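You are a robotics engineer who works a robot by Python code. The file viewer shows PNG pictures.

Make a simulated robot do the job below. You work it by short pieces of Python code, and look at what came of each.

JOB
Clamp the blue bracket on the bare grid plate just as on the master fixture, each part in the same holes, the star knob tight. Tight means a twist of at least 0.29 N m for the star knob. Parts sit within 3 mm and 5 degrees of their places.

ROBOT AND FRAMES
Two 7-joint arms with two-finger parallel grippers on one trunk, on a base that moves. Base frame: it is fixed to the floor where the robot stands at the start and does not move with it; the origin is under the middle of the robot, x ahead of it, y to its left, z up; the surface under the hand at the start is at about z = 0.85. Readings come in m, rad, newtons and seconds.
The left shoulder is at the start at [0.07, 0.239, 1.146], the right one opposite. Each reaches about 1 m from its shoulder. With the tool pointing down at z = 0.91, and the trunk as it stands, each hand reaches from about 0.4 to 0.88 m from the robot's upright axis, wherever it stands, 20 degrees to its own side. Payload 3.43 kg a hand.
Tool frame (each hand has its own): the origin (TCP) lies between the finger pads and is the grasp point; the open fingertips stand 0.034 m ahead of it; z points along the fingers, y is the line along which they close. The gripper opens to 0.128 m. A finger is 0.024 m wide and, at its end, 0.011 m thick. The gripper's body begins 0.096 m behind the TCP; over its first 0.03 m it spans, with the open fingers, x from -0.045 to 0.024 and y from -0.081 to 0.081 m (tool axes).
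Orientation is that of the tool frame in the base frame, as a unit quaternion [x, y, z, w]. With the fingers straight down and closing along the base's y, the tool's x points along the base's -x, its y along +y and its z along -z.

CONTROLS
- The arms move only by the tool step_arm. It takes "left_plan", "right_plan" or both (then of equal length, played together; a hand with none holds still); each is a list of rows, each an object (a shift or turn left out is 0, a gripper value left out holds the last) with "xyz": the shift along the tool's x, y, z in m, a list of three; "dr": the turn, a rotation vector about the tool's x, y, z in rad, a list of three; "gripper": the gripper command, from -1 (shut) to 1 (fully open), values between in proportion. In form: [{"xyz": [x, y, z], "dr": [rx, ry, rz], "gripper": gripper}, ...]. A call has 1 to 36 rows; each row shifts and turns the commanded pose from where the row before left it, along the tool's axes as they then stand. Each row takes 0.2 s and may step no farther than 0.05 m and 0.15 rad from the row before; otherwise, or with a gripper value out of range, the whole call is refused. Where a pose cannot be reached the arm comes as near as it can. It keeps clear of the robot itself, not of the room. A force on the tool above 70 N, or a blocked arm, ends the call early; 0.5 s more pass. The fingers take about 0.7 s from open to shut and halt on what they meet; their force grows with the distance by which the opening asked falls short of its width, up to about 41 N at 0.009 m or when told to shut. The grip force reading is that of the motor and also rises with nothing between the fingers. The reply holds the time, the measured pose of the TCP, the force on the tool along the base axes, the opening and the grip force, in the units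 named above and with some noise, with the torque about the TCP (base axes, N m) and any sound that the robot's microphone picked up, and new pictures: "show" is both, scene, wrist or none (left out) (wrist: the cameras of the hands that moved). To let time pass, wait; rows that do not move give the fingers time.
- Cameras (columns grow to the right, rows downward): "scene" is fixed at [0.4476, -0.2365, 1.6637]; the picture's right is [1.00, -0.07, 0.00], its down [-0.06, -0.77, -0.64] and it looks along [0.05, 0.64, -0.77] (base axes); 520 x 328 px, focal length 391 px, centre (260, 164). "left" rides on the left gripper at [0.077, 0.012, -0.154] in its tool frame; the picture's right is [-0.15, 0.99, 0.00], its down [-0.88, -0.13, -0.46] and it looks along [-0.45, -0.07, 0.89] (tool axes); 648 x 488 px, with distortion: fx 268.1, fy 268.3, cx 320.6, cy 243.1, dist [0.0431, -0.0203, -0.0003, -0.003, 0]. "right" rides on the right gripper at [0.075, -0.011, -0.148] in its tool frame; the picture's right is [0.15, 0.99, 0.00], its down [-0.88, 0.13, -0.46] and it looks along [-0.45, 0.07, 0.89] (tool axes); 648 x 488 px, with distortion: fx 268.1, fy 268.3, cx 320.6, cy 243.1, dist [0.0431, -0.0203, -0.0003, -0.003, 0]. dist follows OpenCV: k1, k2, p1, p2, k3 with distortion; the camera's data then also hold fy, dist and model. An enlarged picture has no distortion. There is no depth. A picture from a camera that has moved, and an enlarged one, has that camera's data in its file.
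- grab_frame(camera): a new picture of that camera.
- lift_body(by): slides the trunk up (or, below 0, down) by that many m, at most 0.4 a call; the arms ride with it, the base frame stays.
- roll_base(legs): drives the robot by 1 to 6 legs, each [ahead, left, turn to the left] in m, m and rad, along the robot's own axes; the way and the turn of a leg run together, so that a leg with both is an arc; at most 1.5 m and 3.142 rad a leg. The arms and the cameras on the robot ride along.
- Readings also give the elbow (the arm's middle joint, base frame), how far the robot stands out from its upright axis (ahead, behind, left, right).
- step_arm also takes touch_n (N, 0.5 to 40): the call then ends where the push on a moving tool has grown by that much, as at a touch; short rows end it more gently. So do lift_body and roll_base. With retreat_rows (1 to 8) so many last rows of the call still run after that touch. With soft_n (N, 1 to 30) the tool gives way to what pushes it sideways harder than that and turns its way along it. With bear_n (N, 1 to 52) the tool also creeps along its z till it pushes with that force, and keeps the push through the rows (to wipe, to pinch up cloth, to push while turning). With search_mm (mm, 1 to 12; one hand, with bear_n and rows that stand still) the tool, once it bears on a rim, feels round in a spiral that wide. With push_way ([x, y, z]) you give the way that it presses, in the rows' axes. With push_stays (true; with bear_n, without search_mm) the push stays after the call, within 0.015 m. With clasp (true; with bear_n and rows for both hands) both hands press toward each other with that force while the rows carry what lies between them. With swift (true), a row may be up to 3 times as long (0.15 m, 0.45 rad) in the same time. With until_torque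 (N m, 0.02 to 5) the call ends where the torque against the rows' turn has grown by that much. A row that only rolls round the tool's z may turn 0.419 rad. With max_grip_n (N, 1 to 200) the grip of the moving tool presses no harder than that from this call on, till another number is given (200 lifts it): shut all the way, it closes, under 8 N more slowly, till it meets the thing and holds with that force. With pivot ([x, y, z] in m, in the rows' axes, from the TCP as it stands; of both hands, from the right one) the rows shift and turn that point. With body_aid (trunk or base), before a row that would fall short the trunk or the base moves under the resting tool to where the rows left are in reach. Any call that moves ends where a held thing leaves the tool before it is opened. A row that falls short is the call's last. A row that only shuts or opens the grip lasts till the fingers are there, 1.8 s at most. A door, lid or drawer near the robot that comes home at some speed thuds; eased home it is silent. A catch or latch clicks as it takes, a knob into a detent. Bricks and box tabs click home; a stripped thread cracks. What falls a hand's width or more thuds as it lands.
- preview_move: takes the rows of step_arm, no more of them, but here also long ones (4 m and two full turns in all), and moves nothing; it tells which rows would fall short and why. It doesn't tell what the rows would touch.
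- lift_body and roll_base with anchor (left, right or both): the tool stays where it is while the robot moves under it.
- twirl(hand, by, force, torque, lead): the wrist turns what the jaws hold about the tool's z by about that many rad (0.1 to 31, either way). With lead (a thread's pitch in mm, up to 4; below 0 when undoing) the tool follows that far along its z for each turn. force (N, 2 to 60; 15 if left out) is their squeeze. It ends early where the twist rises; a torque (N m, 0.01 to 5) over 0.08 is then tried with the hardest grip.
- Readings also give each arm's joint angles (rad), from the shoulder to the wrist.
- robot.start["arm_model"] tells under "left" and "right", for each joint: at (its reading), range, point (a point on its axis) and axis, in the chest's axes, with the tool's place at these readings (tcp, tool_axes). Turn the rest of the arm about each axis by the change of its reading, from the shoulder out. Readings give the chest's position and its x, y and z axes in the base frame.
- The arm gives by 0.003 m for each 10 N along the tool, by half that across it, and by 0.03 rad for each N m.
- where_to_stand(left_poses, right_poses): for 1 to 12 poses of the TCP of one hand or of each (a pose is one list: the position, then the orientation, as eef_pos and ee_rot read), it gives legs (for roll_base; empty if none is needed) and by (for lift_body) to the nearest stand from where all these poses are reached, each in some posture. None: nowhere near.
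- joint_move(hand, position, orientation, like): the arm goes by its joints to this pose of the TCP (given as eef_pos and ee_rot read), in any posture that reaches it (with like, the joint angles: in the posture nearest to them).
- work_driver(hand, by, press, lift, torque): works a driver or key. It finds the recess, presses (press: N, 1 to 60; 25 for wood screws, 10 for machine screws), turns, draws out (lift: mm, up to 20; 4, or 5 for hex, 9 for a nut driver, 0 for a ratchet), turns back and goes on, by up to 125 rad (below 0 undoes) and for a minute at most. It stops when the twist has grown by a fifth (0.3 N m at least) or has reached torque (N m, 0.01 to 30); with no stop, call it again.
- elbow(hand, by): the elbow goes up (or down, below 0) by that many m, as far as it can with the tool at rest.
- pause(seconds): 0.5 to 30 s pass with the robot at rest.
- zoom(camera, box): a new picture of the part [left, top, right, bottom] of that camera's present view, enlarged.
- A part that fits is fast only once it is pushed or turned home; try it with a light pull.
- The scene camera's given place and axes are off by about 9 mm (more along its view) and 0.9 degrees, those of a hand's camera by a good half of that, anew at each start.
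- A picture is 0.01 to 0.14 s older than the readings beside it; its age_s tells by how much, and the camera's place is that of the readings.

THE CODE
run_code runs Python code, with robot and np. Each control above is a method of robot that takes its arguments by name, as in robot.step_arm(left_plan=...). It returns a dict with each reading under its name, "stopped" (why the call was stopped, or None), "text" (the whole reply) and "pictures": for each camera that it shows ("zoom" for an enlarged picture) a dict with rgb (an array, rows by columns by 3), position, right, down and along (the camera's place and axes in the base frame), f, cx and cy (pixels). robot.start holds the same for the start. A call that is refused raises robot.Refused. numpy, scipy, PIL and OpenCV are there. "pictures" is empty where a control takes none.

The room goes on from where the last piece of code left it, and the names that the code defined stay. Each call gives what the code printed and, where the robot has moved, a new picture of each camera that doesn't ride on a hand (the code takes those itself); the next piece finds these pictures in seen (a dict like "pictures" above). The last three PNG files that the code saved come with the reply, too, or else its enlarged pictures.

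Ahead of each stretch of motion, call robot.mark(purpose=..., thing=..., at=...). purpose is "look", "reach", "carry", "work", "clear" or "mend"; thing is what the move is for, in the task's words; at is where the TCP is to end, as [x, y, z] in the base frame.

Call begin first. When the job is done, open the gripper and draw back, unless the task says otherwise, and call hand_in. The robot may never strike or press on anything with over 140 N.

Request:
begin()

```text
The code runs in /workdir/runs/start0.
clock: 0.0
left_eef_pos: [0.3885, 0.4732, 1.1745]
left_ee_rot: [-0.001, 1.0, 0.0, 0.0]
left_ft_force: [-0.4, -0.1, -1.5]
left_ft_torque: [0.02, -0.03, 0.02]
left_finger_gap: 0.1278
left_finger_force: 0.0
left_joint angles: [0.117, 2.115, 0.216, 2.004, 2.203, -1.623, 0.48]
left_elbow: [0.0759, 0.6028, 1.3745]
right_eef_pos: [0.7189, 0.009, 1.1698]
right_ee_rot: [0.0, 1.0, 0.0, -0.002]
right_ft_force: [0.0, 0.0, 0.7]
right_ft_torque: [-0.03, 0.03, -0.01]
right_finger_gap: 0.1278
right_finger_force: 0.0
right_joint angles: [1.908, -0.016, -1.424, 0.745, -1.438, 1.908, -2.334]
right_elbow: [0.4718, -0.201, 1.2914]
trunk travel left (down, up): [-0.626, 0.314]
robot x, y, heading: [0.0039, -0.002, -0.002]
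stands out: [0.775, 0.299, 0.692, 0.299]
chest position: [0.0036, 0.0029, 1.1449]
chest axes: [[1.0, 0.0, -0.0035], [0.0, 1.0, -0.002], [0.0035, 0.002, 1.0]]
at 0 s; pictures: scene
```

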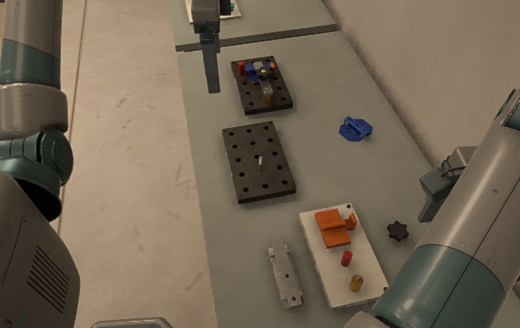

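```python
from PIL import Image
import cv2
print(robot.start.keys())
print(robot.start['arm_model'])
def save(p,name):
    Image.fromarray(p['rgb']).save(name)
z1=robot.zoom(camera='scene',box=[215,45,315,125]); 
print(z1['text']); p=z1['pictures']['zoom']; print({k:v for k,v in p.items() if k!='rgb'}, p['rgb'].shape)
save(p,'z1.png')
z2=robot.zoom(camera='scene',box=[205,110,325,215]); save(z2['pictures']['zoom'],'z2.png')
z3=robot.zoom(camera='scene',box=[255,190,425,320]); save(z3['pictures']['zoom'],'z3.png')
```

```text
dict_keys(['stopped', 'text', 'clock', 'left_eef_pos', 'left_ee_rot', 'left_ft_force', 'left_ft_torque', 'left_finger_gap', 'left_finger_force', 'left_joint angles', 'left_elbow', 'right_eef_pos', 'right_ee_rot', 'right_ft_force', 'right_ft_torque', 'right_finger_gap', 'right_finger_force', 'right_joint angles', 'right_elbow', 'trunk travel left (down, up)', 'robot x, y, heading', 'stands out', 'chest position', 'chest axes', 'pictures', 'arm_model'])
{'left': {'at': [0.11659, 2.11482, 0.21677, 2.00399, 2.20191, -1.62228, 0.47979], 'range': [[-1.15192, 2.96706], [-0.40143, 2.56563], [-2.56563, 2.56563], [0.03491, 2.51327], [-2.86234, 2.86234], [-2.00713, 2.00713], [-3.00197, 3.00197]], 'point': [[0.066, 0.161, 0.0009], [0.066, 0.2372, 0.0011], [0.058, 0.347, 0.0673], [0.0703, 0.5996, 0.2317], [0.1769, 0.5738, 0.2571], [0.3797, 0.4685, 0.2698], [0.38, 0.4686, 0.2148]], 'axis': [[0.0, -1.0, -0.002], [0.9928, -0.0002, 0.1199], [0.062, -0.8546, -0.5156], [0.3137, 0.5071, -0.8028], [-0.886, 0.4603, -0.0555], [-0.4607, -0.8875, -0.0057], [-0.0062, -0.0032, 1.0]], 'slides': [False, False, False, False, False, False, False], 'tcp': [0.3811, 0.4692, 0.0338], 'tool_axes': [[-1.0, -0.001, -0.0062], [-0.001, 1.0, 0.0032], [0.0062, 0.0032, -1.0]]}, 'right': {'at':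 [1.90817, -0.01658, -1.42349, 0.74456, -1.43745, 1.90852, -2.33263], 'range': [[-1.15192, 2.96706], [-0.40143, 2.56563], [-2.56563, 2.56563], [0.03491, 2.51327], [-2.86234, 2.86234], [-2.00713, 2.00713], [-3.00197, 3.00197]], 'point': [[0.066, -0.1656, 0.0003], [0.066, -0.2417, 0.0001], [0.1871, -0.2397, 0.0431], [0.4675, -0.2026, 0.1478], [0.5599, -0.1526, 0.1882], [0.7085, 0.0035, 0.2654], [0.7088, 0.0036, 0.2104]], 'axis': [[0.0, -1.0, -0.002], [0.3344, 0.0019, -0.9424], [0.9423, 0.0159, 0.3344], [-0.3285, -0.1486, 0.9328], [0.6492, 0.6817, 0.3372], [-0.7236, 0.6902, -0.0023], [0.0061, 0.003, -1.0]], 'slides': [False, False, False, False, False, False, False], 'tcp': [0.7099, 0.0042, 0.0294], 'tool_axes': [[-1.0, 0.0, -0.0061], [-0.0001, 1.0, 0.003], [0.0061, 0.003, -1.0]]}}
4.10 times; it has an f, cx and cy of its own
{'position': array([ 0.4476, -0.2365,  1.6637]), 'right': array([ 0.9973, -0.0734,  0.    ]), 'down': array([-0.0566, -0.7689, -0.6369]), 'along': array([ 0.0467,  0.6352, -0.7709]), 'f': 1602.4, 'cx': 239.5, 'cy': 487.9, 'age_s': 0.033} (328, 520, 3)
at 0 s; pictures: z1.png, z2.png, z3.png
```

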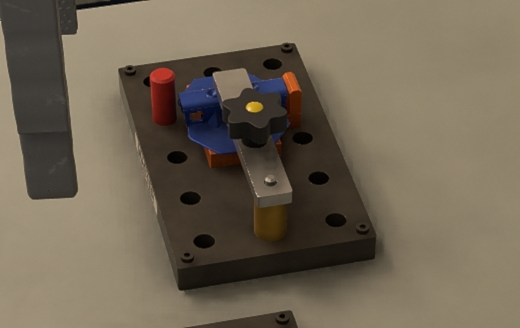

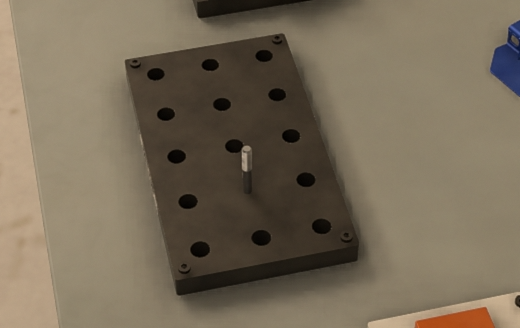

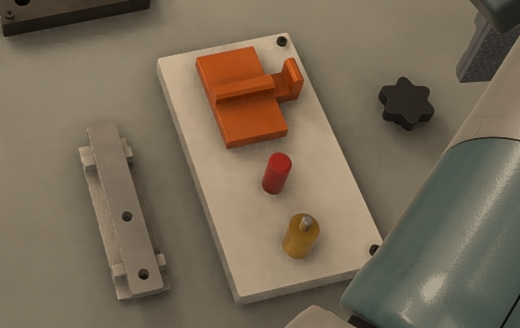

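```python
def zoom(cam,box,name=None,up=2):
    z=robot.zoom(camera=cam,box=box); p=z['pictures']['zoom']
    if name:
        im=Image.fromarray(p['rgb']); im=im.resize((im.width*up,im.height*up),Image.BICUBIC); im.save(name)
    return p
Zm=zoom('scene',[225,50,303,102],'z1.png')
Zb=zoom('scene',[320,105,400,155],'z2.png')
Zo=zoom('scene',[298,200,378,252],'z3.png')
for p in (Zm,Zb,Zo): print({k:v for k,v in p.items() if k in('f','cx','cy')})
```

```text
{'f': 2465.2, 'cx': 234.8, 'cy': 719.1}
{'f': 2540.3, 'cx': -390.0, 'cy': 385.0}
{'f': 2465.2, 'cx': -232.0, 'cy': -227.1}
at 0 s; pictures: z1.png, z2.png, z3.png
```

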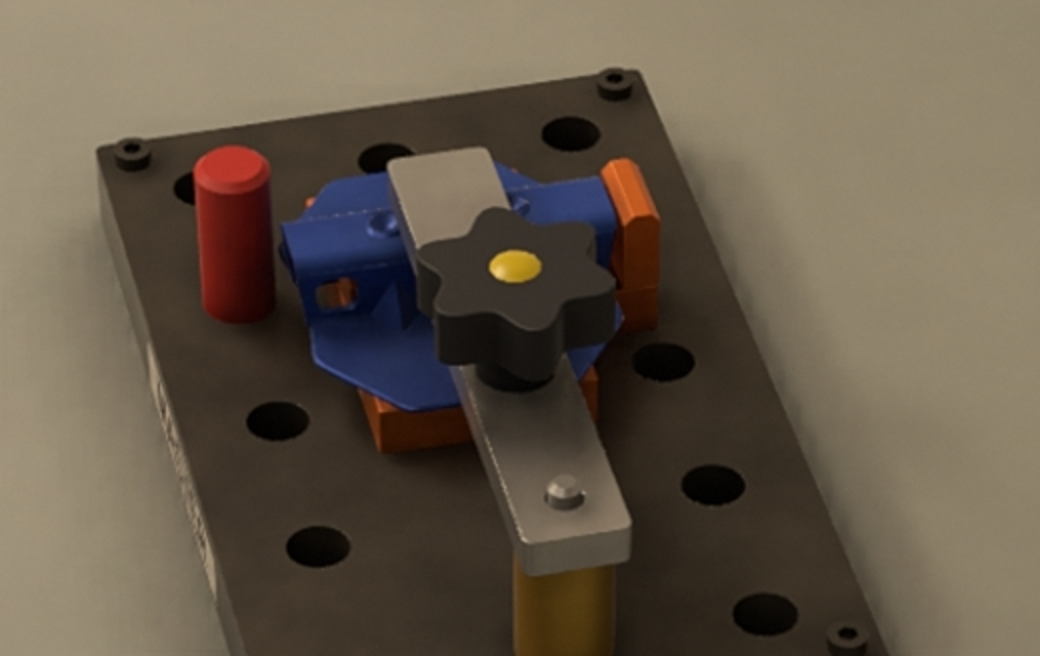

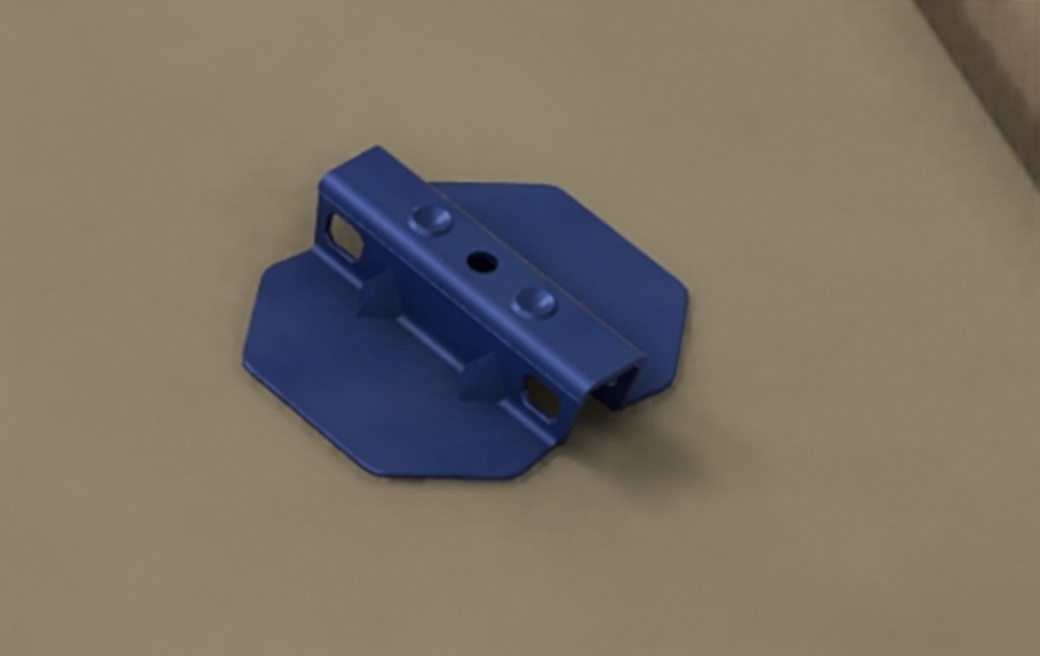

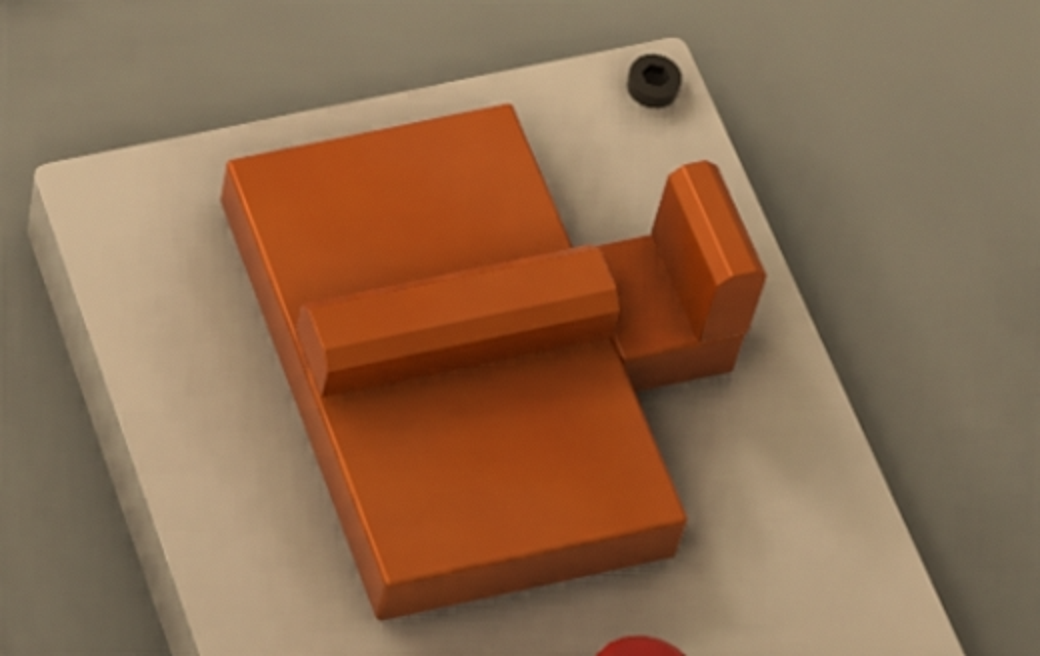

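```python
L0=robot.grab_frame(camera='left')['pictures']['left']; R0=robot.grab_frame(camera='right')['pictures']['right']
def save2(p,name,up=2):
    im=Image.fromarray(p['rgb']); im=im.resize((im.width*up,im.height*up),Image.BICUBIC); im.save(name)
save2(L0,'l.png'); save2(R0,'r.png')
for p in (L0,R0): print({k:v for k,v in p.items() if k!='rgb'})
S0=robot.grab_frame(camera='scene')['pictures']['scene']; save2(S0,'s.png')
print({k:v for k,v in S0.items() if k!='rgb'})
```

```text
{'position': array([0.3126, 0.4847, 1.3289]), 'right': array([ 0.1453,  0.9894, -0.001 ]), 'down': array([ 0.8806, -0.1289,  0.4562]), 'along': array([ 0.4511, -0.0672, -0.89  ]), 'f': 268.1, 'cx': 320.6, 'cy': 243.1, 'fy': 268.3, 'dist': array([ 0.0431, -0.0203, -0.0003, -0.003 ,  0.    ]), 'model': 'radial', 'age_s': 0.024}
{'position': array([ 0.6422, -0.0017,  1.3182]), 'right': array([-1.466e-01,  9.892e-01, -3.000e-04]), 'down': array([0.882 , 0.1309, 0.4527]), 'along': array([ 0.4479,  0.0661, -0.8916]), 'f': 268.1, 'cx': 320.6, 'cy': 243.1, 'fy': 268.3, 'dist': array([ 0.0431, -0.0203, -0.0003, -0.003 ,  0.    ]), 'model': 'radial', 'age_s': 0.042}
{'position': array([ 0.4476, -0.2365,  1.6637]), 'right': array([ 0.9973, -0.0734,  0.    ]), 'down': array([-0.0566, -0.7689, -0.6369]), 'along': array([ 0.0467,  0.6352, -0.7709]), 'f': 390.8, 'cx': 260.0, 'cy': 164.0, 'age_s': 0.033}
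at 0 s; pictures: l.png, r.png, s.png
```

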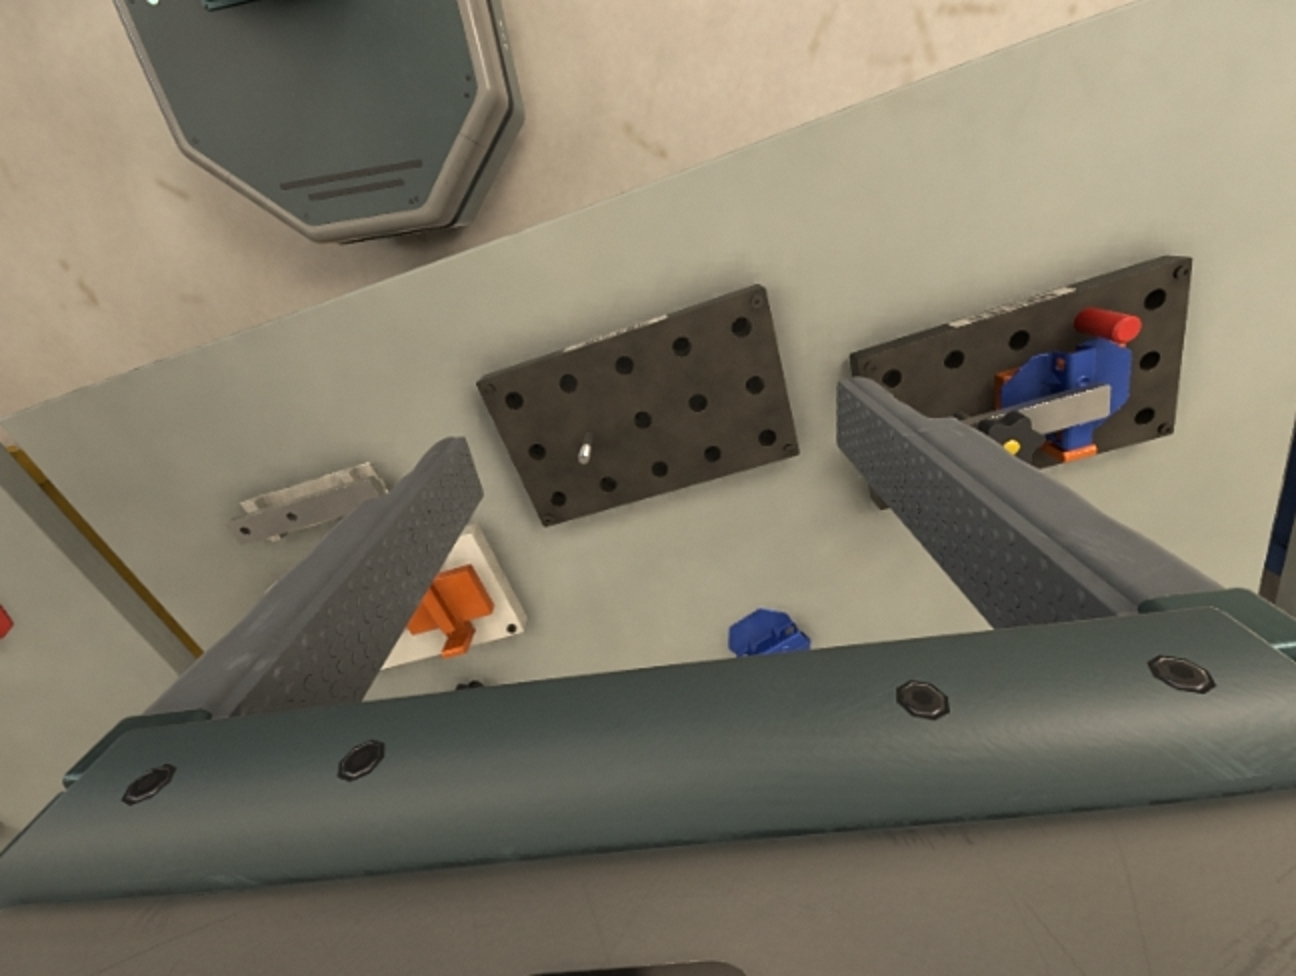

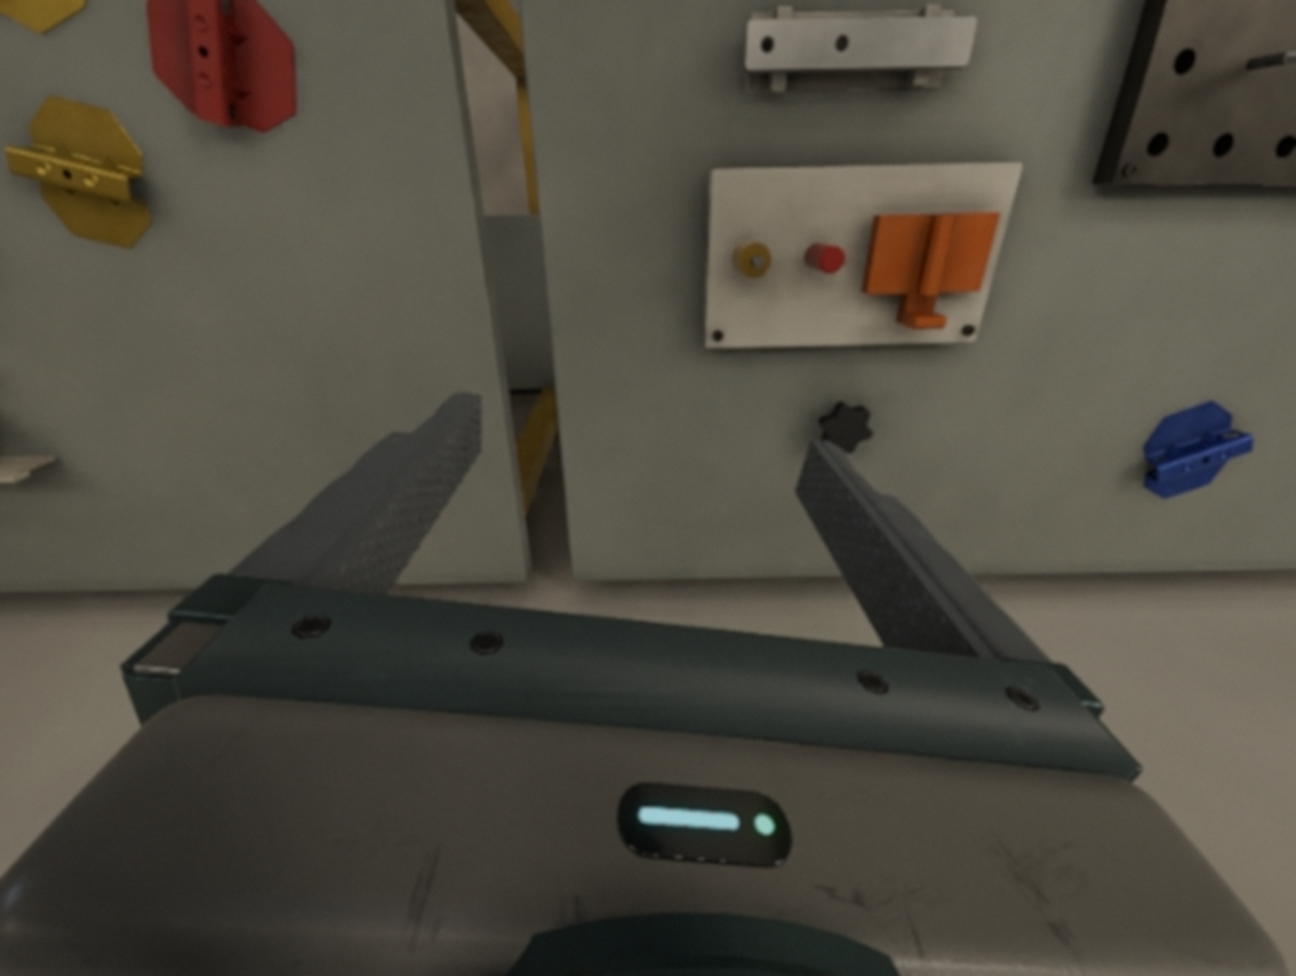

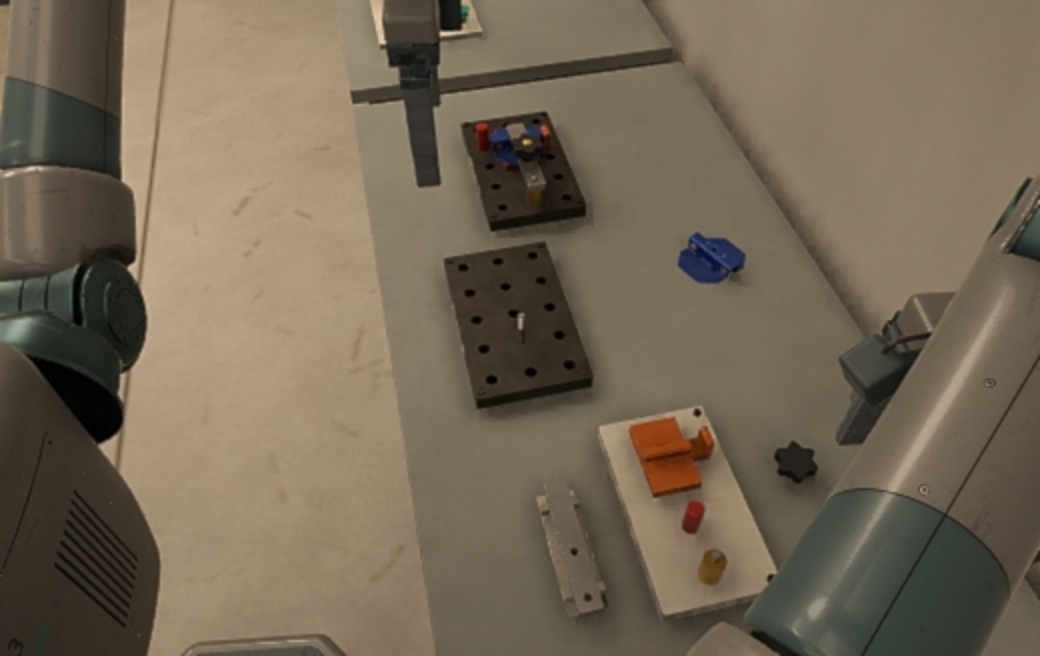

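```python
ZLm=zoom('left',[460,115,610,245],'z1.png')
ZLp=zoom('left',[230,135,410,270],'z2.png')
ZRt=zoom('right',[345,70,520,190],'z3.png')
for p in (ZLm,ZLp,ZRt): print({k:v for k,v in p.items() if k!='rgb'},p['rgb'].shape)
```

```text
{'position': array([0.3126, 0.4847, 1.3289]), 'right': array([ 0.1453,  0.9894, -0.001 ]), 'down': array([ 0.8806, -0.1289,  0.4562]), 'along': array([ 0.4511, -0.0672, -0.89  ]), 'f': 1019.6, 'cx': -482.7, 'cy': 480.1, 'age_s': 0.024} (488, 648, 3)
{'position': array([0.3126, 0.4847, 1.3289]), 'right': array([ 0.1453,  0.9894, -0.001 ]), 'down': array([ 0.8806, -0.1289,  0.4562]), 'along': array([ 0.4511, -0.0672, -0.89  ]), 'f': 970.0, 'cx': 325.1, 'cy': 389.2, 'age_s': 0.024} (488, 648, 3)
{'position': array([ 0.6422, -0.0017,  1.3182]), 'right': array([-1.466e-01,  9.892e-01, -3.000e-04]), 'down': array([0.882 , 0.1309, 0.4527]), 'along': array([ 0.4479,  0.0661, -0.8916]), 'f': 1006.0, 'cx': -91.6, 'cy': 661.6, 'age_s': 0.042} (488, 648, 3)
at 0 s; pictures: z1.png, z2.png, z3.png
```

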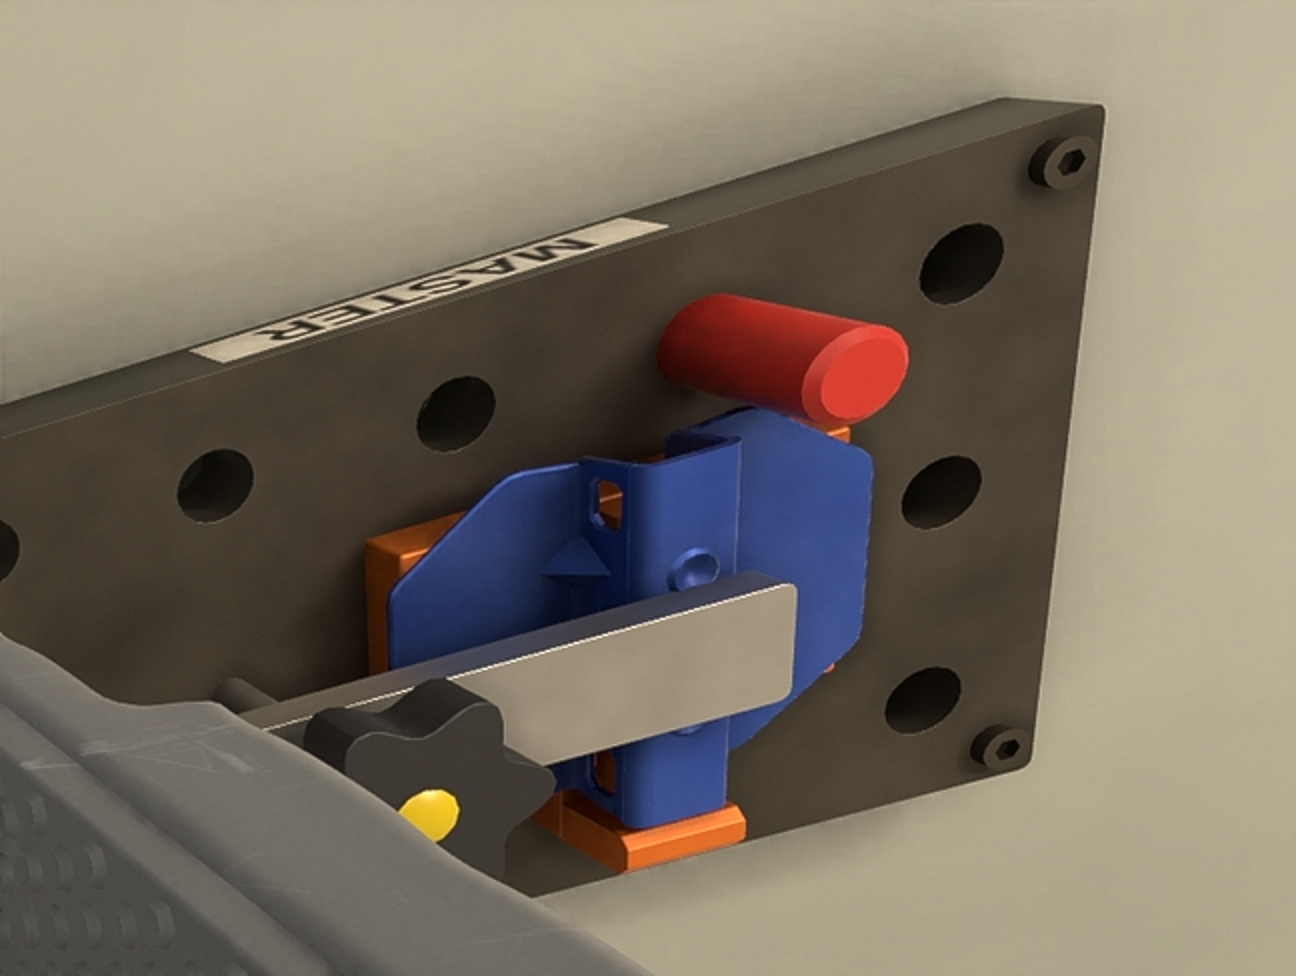

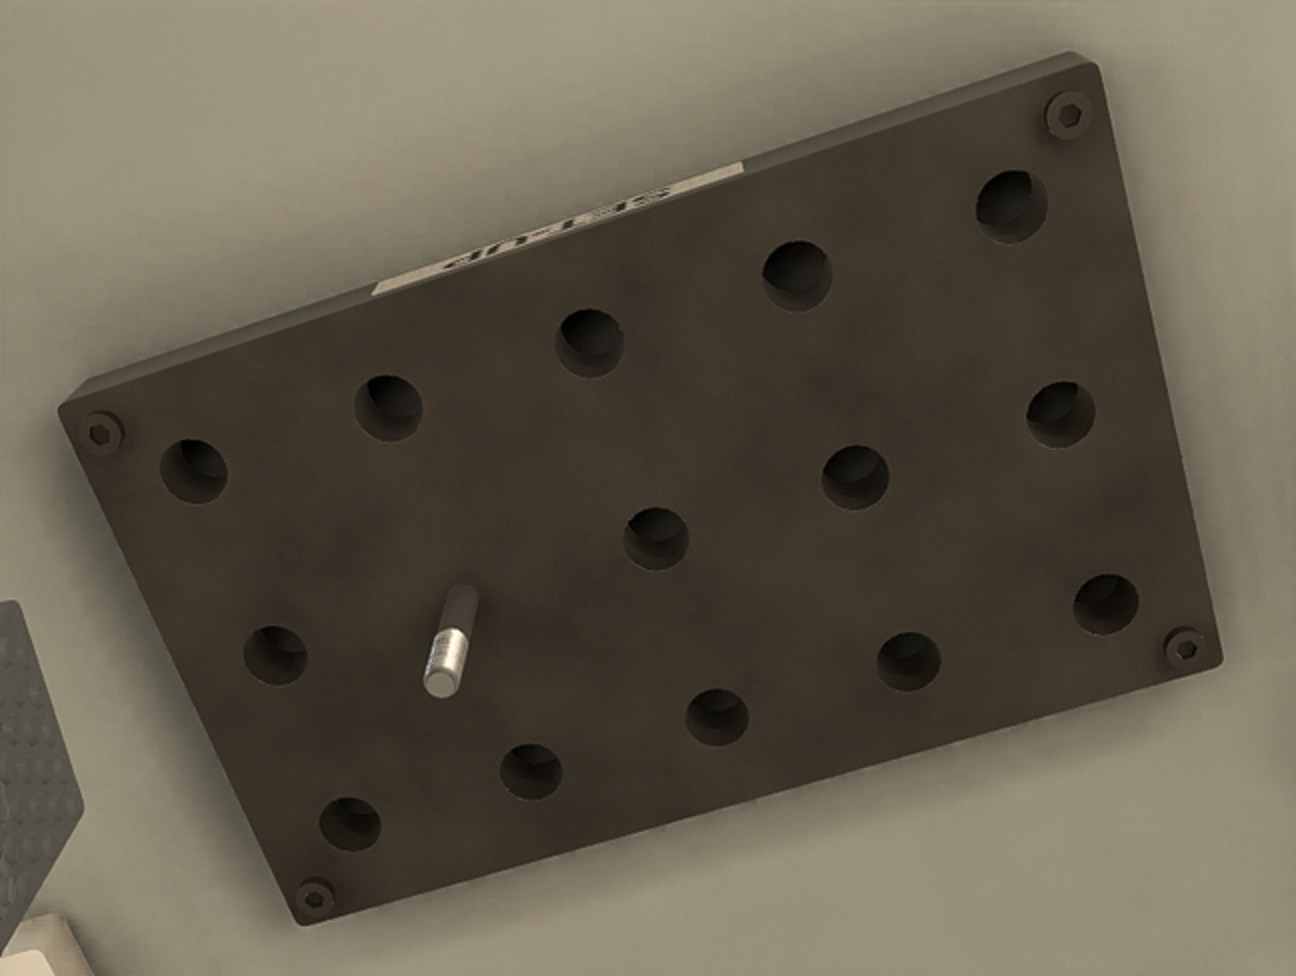

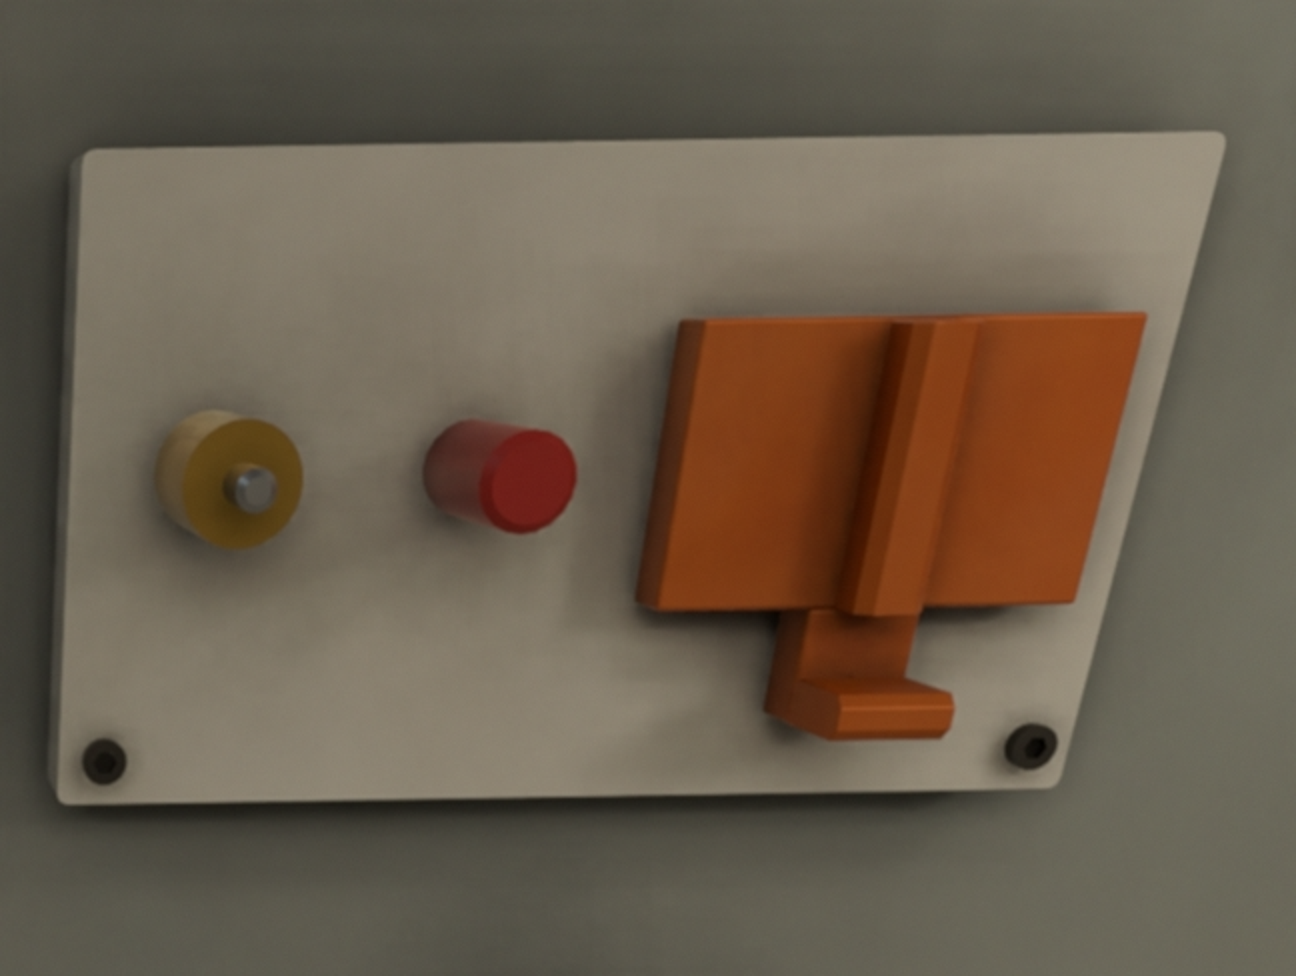

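```python
Zs=zoom('scene',[245,235,335,312],'z1.png')
Zk=zoom('scene',[358,205,438,257],'z2.png')
Zp=zoom('scene',[312,245,392,297],'z3.png')
for p in (Zs,Zk,Zp): print({k:v for k,v in p.items() if k in('f','cx','cy')})
```

```text
{'f': 1664.8, 'cx': 132.2, 'cy': -302.4}
{'f': 2465.2, 'cx': -610.5, 'cy': -258.6}
{'f': 2465.2, 'cx': -320.3, 'cy': -510.9}
at 0 s; pictures: z1.png, z2.png, z3.png
```

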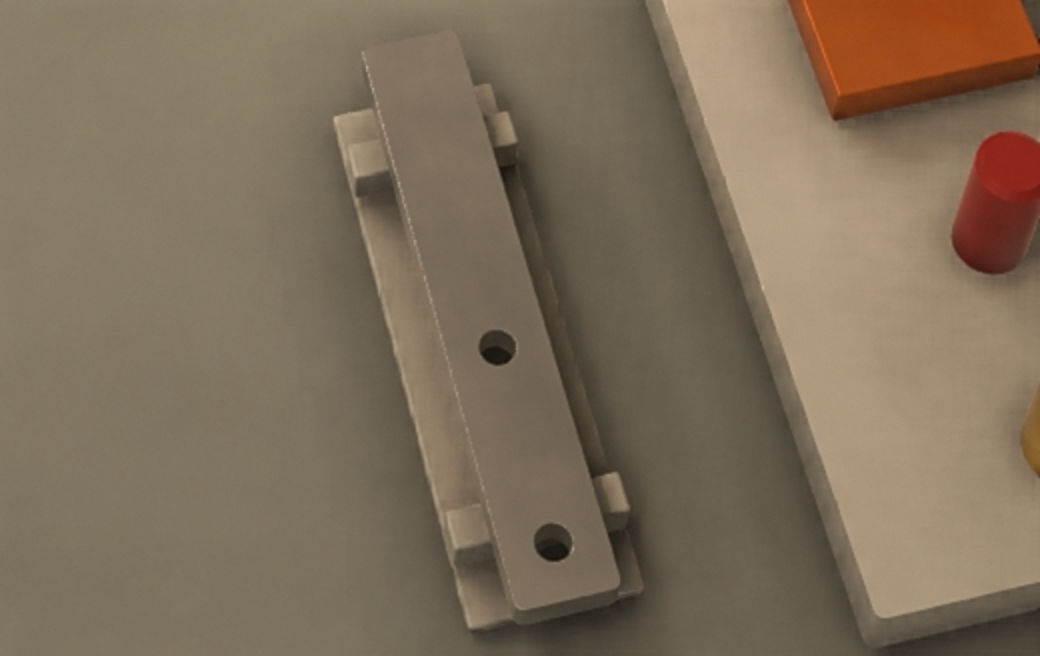

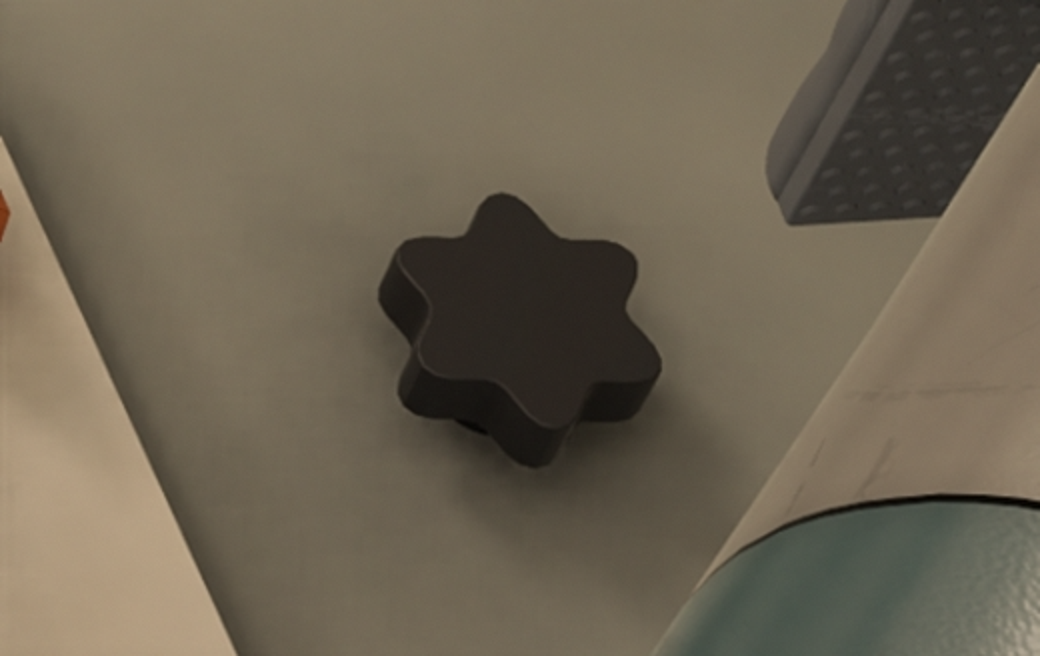

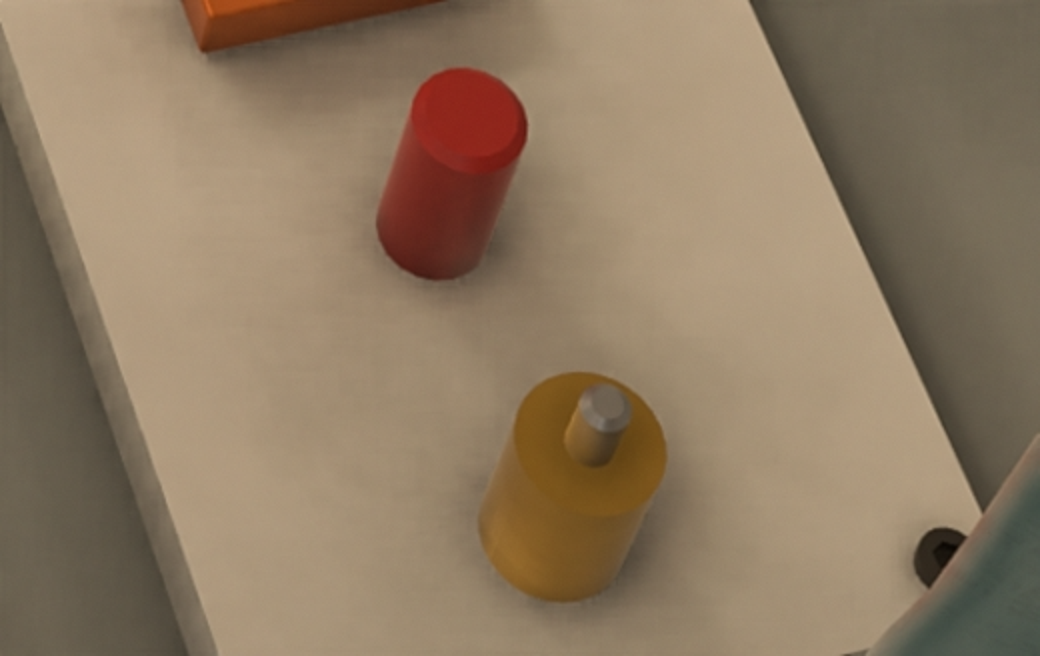

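```python
ZRs=zoom('right',[365,0,495,70],'z1.png')
ZRk=zoom('right',[370,175,478,255],'z2.png')
ZRb=zoom('right',[545,185,648,265],'z3.png')
ZRp=zoom('right',[540,0,648,110])
for p in (ZRs,ZRk,ZRb,ZRp): print({k:v for k,v in p.items() if k in('f','cx','cy')})
r=robot.grab_frame(camera='left'); print(r.keys()); print(r['text'])
```

```text
{'f': 1357.8, 'cx': -223.2, 'cy': 1276.8}
{'f': 1623.3, 'cx': -298.5, 'cy': 413.1}
{'f': 1654.7, 'cx': -1361.9, 'cy': 353.1}
{'f': 1110.3, 'cx': -764.2, 'cy': 1028.2}
dict_keys(['stopped', 'text', 'taken', 'pictures'])
taken
at 0 s; pictures: z1.png, z2.png, z3.png
```

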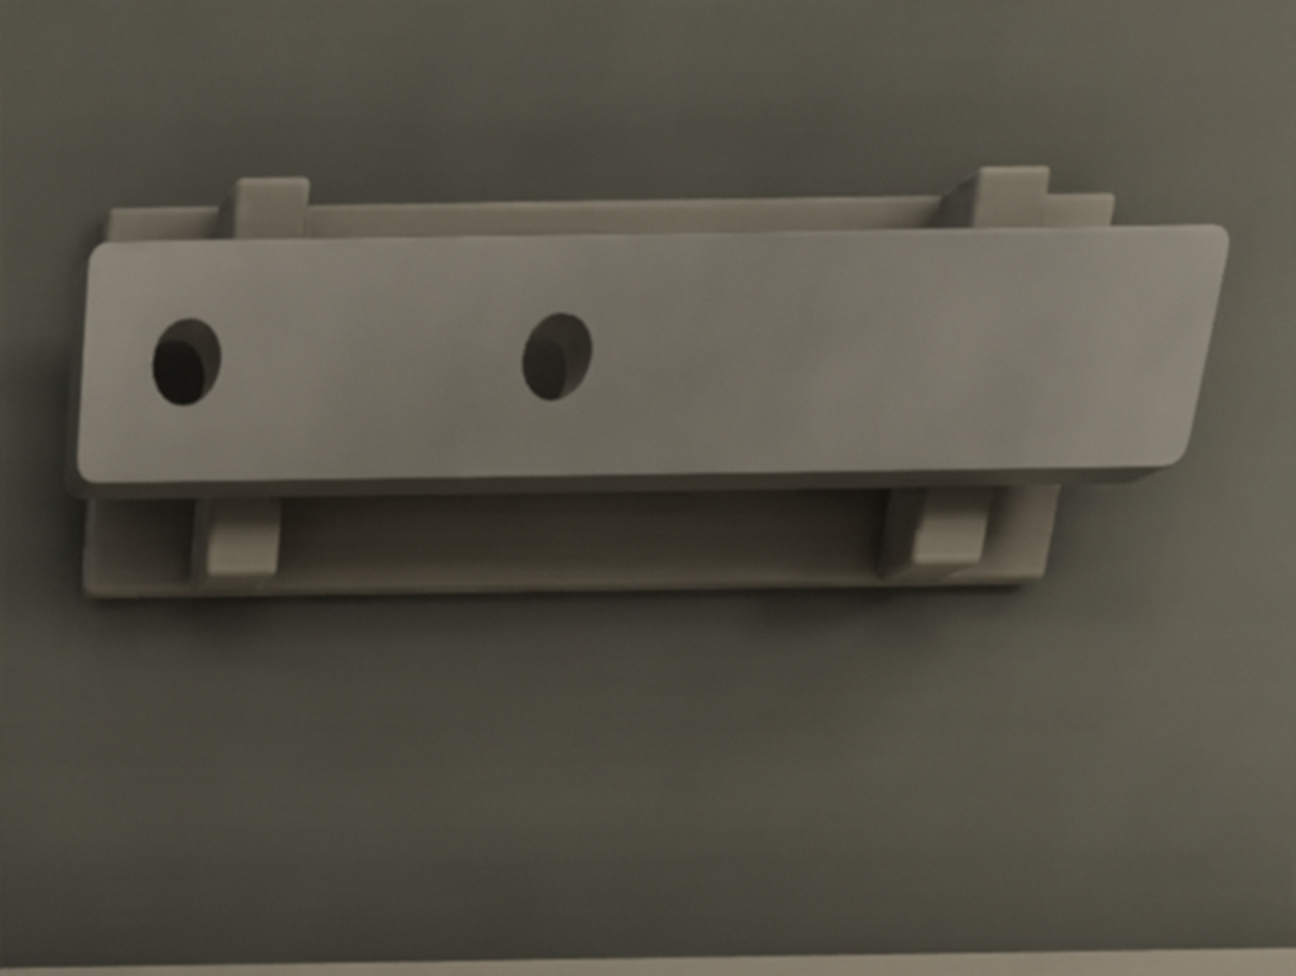

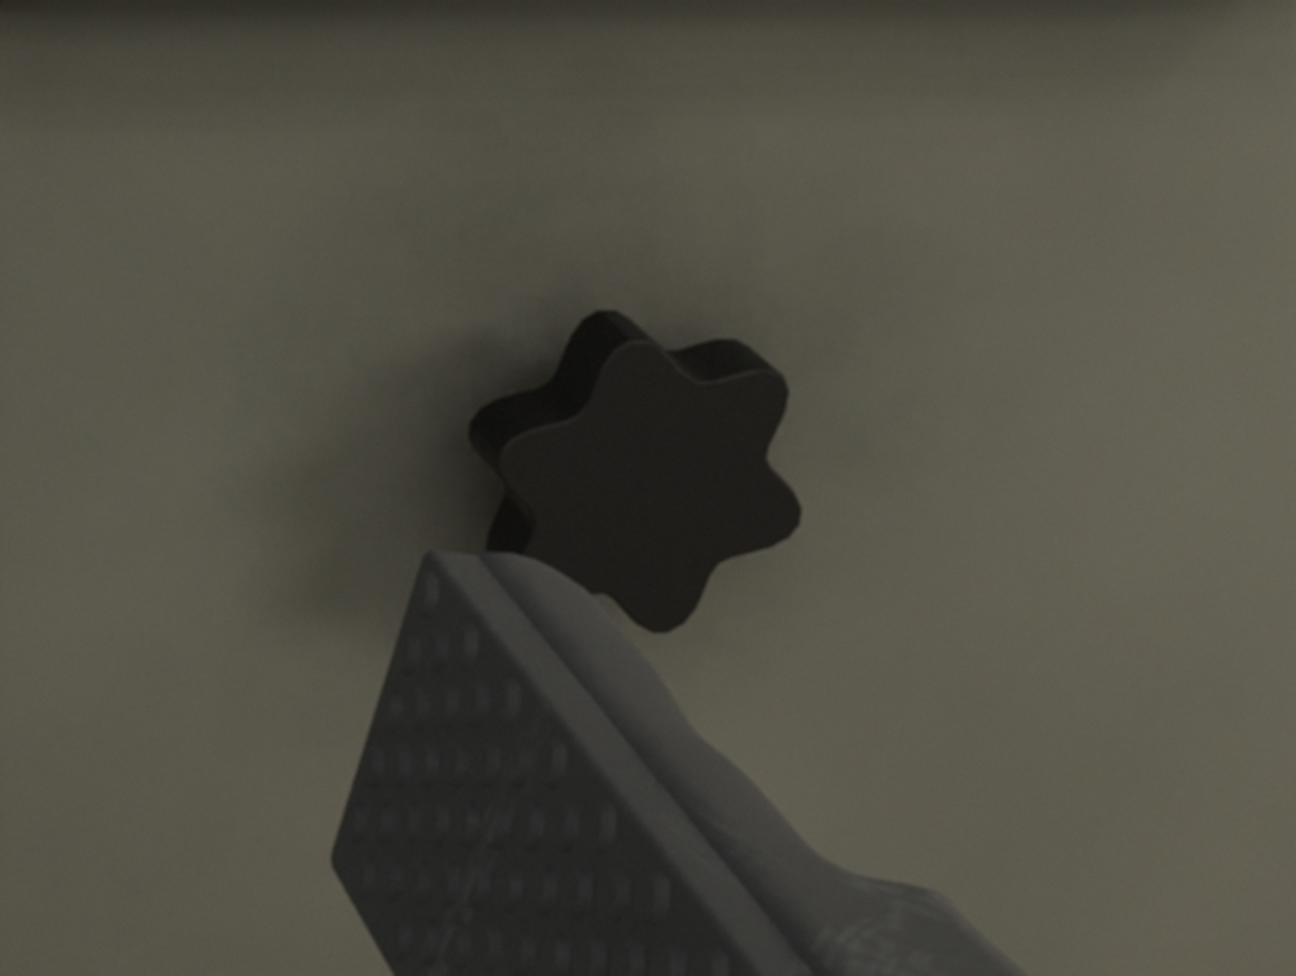

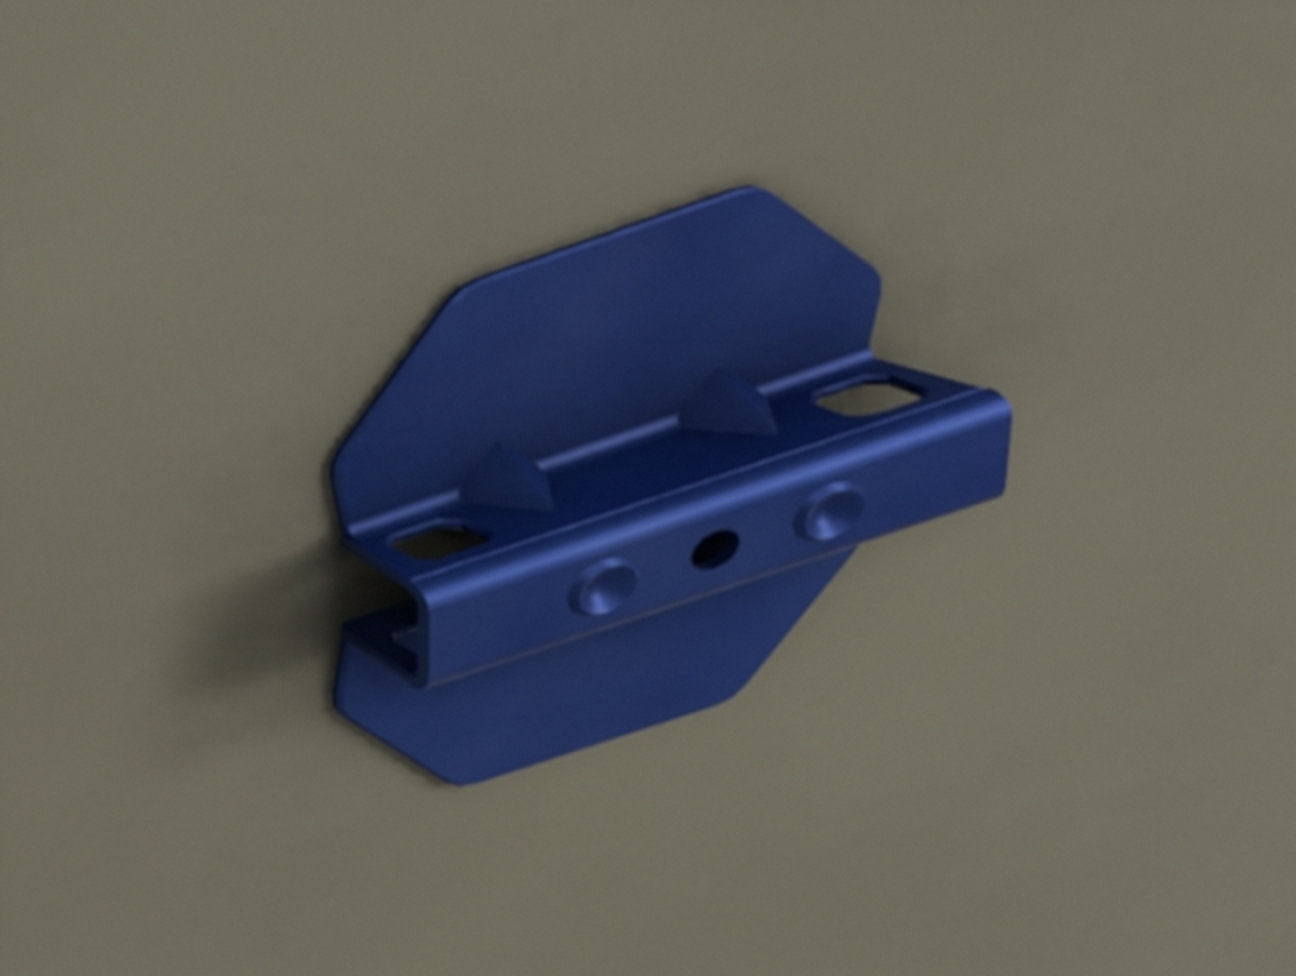

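```python
from scipy.spatial.transform import Rotation as Rot
from scipy.optimize import least_squares
from scipy import ndimage as ndi
np.set_printoptions(precision=4,suppress=True,linewidth=150)
def mkview(p,cam,key=None):
    R=np.stack([p['right'],p['down'],p['along']],1).astype(float)
    U,_,Vt=np.linalg.svd(R); R=U@Vt
    return dict(cam=cam,rgb=p['rgb'],pos=np.array(p['position'],float),R=R,f=p['f'],cx=p['cx'],cy=p['cy'],key=key or cam+'0')
C={'scene':np.zeros(6),'left':np.zeros(6),'right':np.zeros(6)}
def campose(v,C_=None):
    C_=C_ or C
    d=C_[v['cam']]
    if v['key'] in C_: d=d+C_[v['key']]
    return v['pos']+v['R']@d[:3], v['R']@Rot.from_rotvec(d[3:]).as_matrix()
def proj(v,P,C_=None):
    o,R=campose(v,C_); q=(np.atleast_2d(P)-o)@R
    return np.stack([v['f']*q[:,0]/q[:,2]+v['cx'],v['f']*q[:,1]/q[:,2]+v['cy']],1)
def ray(v,uv):
    o,R=campose(v); d=R@np.array([(uv[0]-v['cx'])/v['f'],(uv[1]-v['cy'])/v['f'],1]); return o,d/np.linalg.norm(d)
def onz(v,uv,z):
    o,d=ray(v,uv); return o+d*(z-o[2])/d[2]
def tri(obs):
    A=np.zeros((3,3));b=np.zeros(3); rs=[]
    for v,uv in obs:
        o,d=ray(v,uv); M=np.eye(3)-np.outer(d,d); A+=M;b+=M@o; rs.append((o,M))
    P=np.linalg.solve(A,b); return P,[round(1000*float(np.linalg.norm(M@(P-o))),2) for o,M in rs]
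V=dict(Sp=mkview(z2['pictures']['zoom'],'scene'),Sm=mkview(Zm,'scene'),Sm1=mkview(z1['pictures']['zoom'],'scene'),Sb=mkview(Zb,'scene'),So=mkview(Zo,'scene'),Ss=mkview(Zs,'scene'),Sk=mkview(Zk,'scene'),Spp=mkview(Zp,'scene'),
 Lm=mkview(ZLm,'left'),Lp=mkview(ZLp,'left'),Rt=mkview(ZRt,'right'),Rs=mkview(ZRs,'right'),Rk=mkview(ZRk,'right'),Rb=mkview(ZRb,'right'),Rp=mkview(ZRp,'right'))
V['Ls']=mkview(zoom('left',[105,215,213,296],'z1.png'),'left')
V['Lo']=mkview(zoom('left',[180,258,288,339],'z2.png'),'left')
V['Lb']=mkview(zoom('left',[335,270,443,351]),'left')
save2(ZRp,'z3.png')
h=lambda *a:np.array(a)/2
print('h00',tri([(V['Sp'],(200,249)),(V['Lp'],h(194,471))]))
print('h04',tri([(V['Sp'],(156,74)),(V['Lp'],h(1011,206))]))
print('h20',tri([(V['Sp'],(321.5,226.5)),(V['Lp'],h(351,824))]))
print('h24',tri([(V['Sp'],(264,56)),(V['Lp'],h(1106,604))]))
print('stud',tri([(V['Sp'],(246.5,149)),(V['Lp'],h(440,683))]))
print('strap1',tri([(V['Ss'],h(553,542)),(V['Rs'],h(187,362))]))
print('strap2',tri([(V['Ss'],h(497,347)),(V['Rs'],h(557,356))]))
print('red',tri([(V['Spp'],h(470,114)),(V['Rt'],h(531,481))]))
print('heel',tri([(V['Spp'],h(606,404)),(V['Rt'],h(256,490))]))
print('brk',tri([(V['Sb'],h(482,262)),(V['Rb'],h(715,549))]))
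print('knob',tri([(V['Sk'],h(529,309)),(V['Rk'],h(651,488))]))
```

```text
h00 (array([0.452 , 0.3473, 0.8543]), [2.47, 2.47])
h04 (array([0.4201, 0.5595, 0.8414]), [3.71, 3.71])
h20 (array([0.5557, 0.3643, 0.8536]), [0.12, 0.12])
h24 (array([0.5258, 0.5775, 0.8411]), [0.4, 0.4])
stud (array([0.4955, 0.4072, 0.9065]), [1.33, 1.33])
strap1 (array([0.5371, 0.0631, 0.8621]), [5.35, 5.35])
strap2 (array([0.5297, 0.1108, 0.8672]), [4.48, 4.48])
red (array([0.6546, 0.1265, 0.9205]), [5.55, 5.55])
heel (array([0.6652, 0.0782, 0.9148]), [6.65, 6.65])
brk (array([0.763 , 0.5001, 0.9045]), [7.52, 7.52])
knob (array([0.7657, 0.1648, 0.9426]), [7.3, 7.3])
at 0 s; pictures: z1.png, z2.png, z3.png
```

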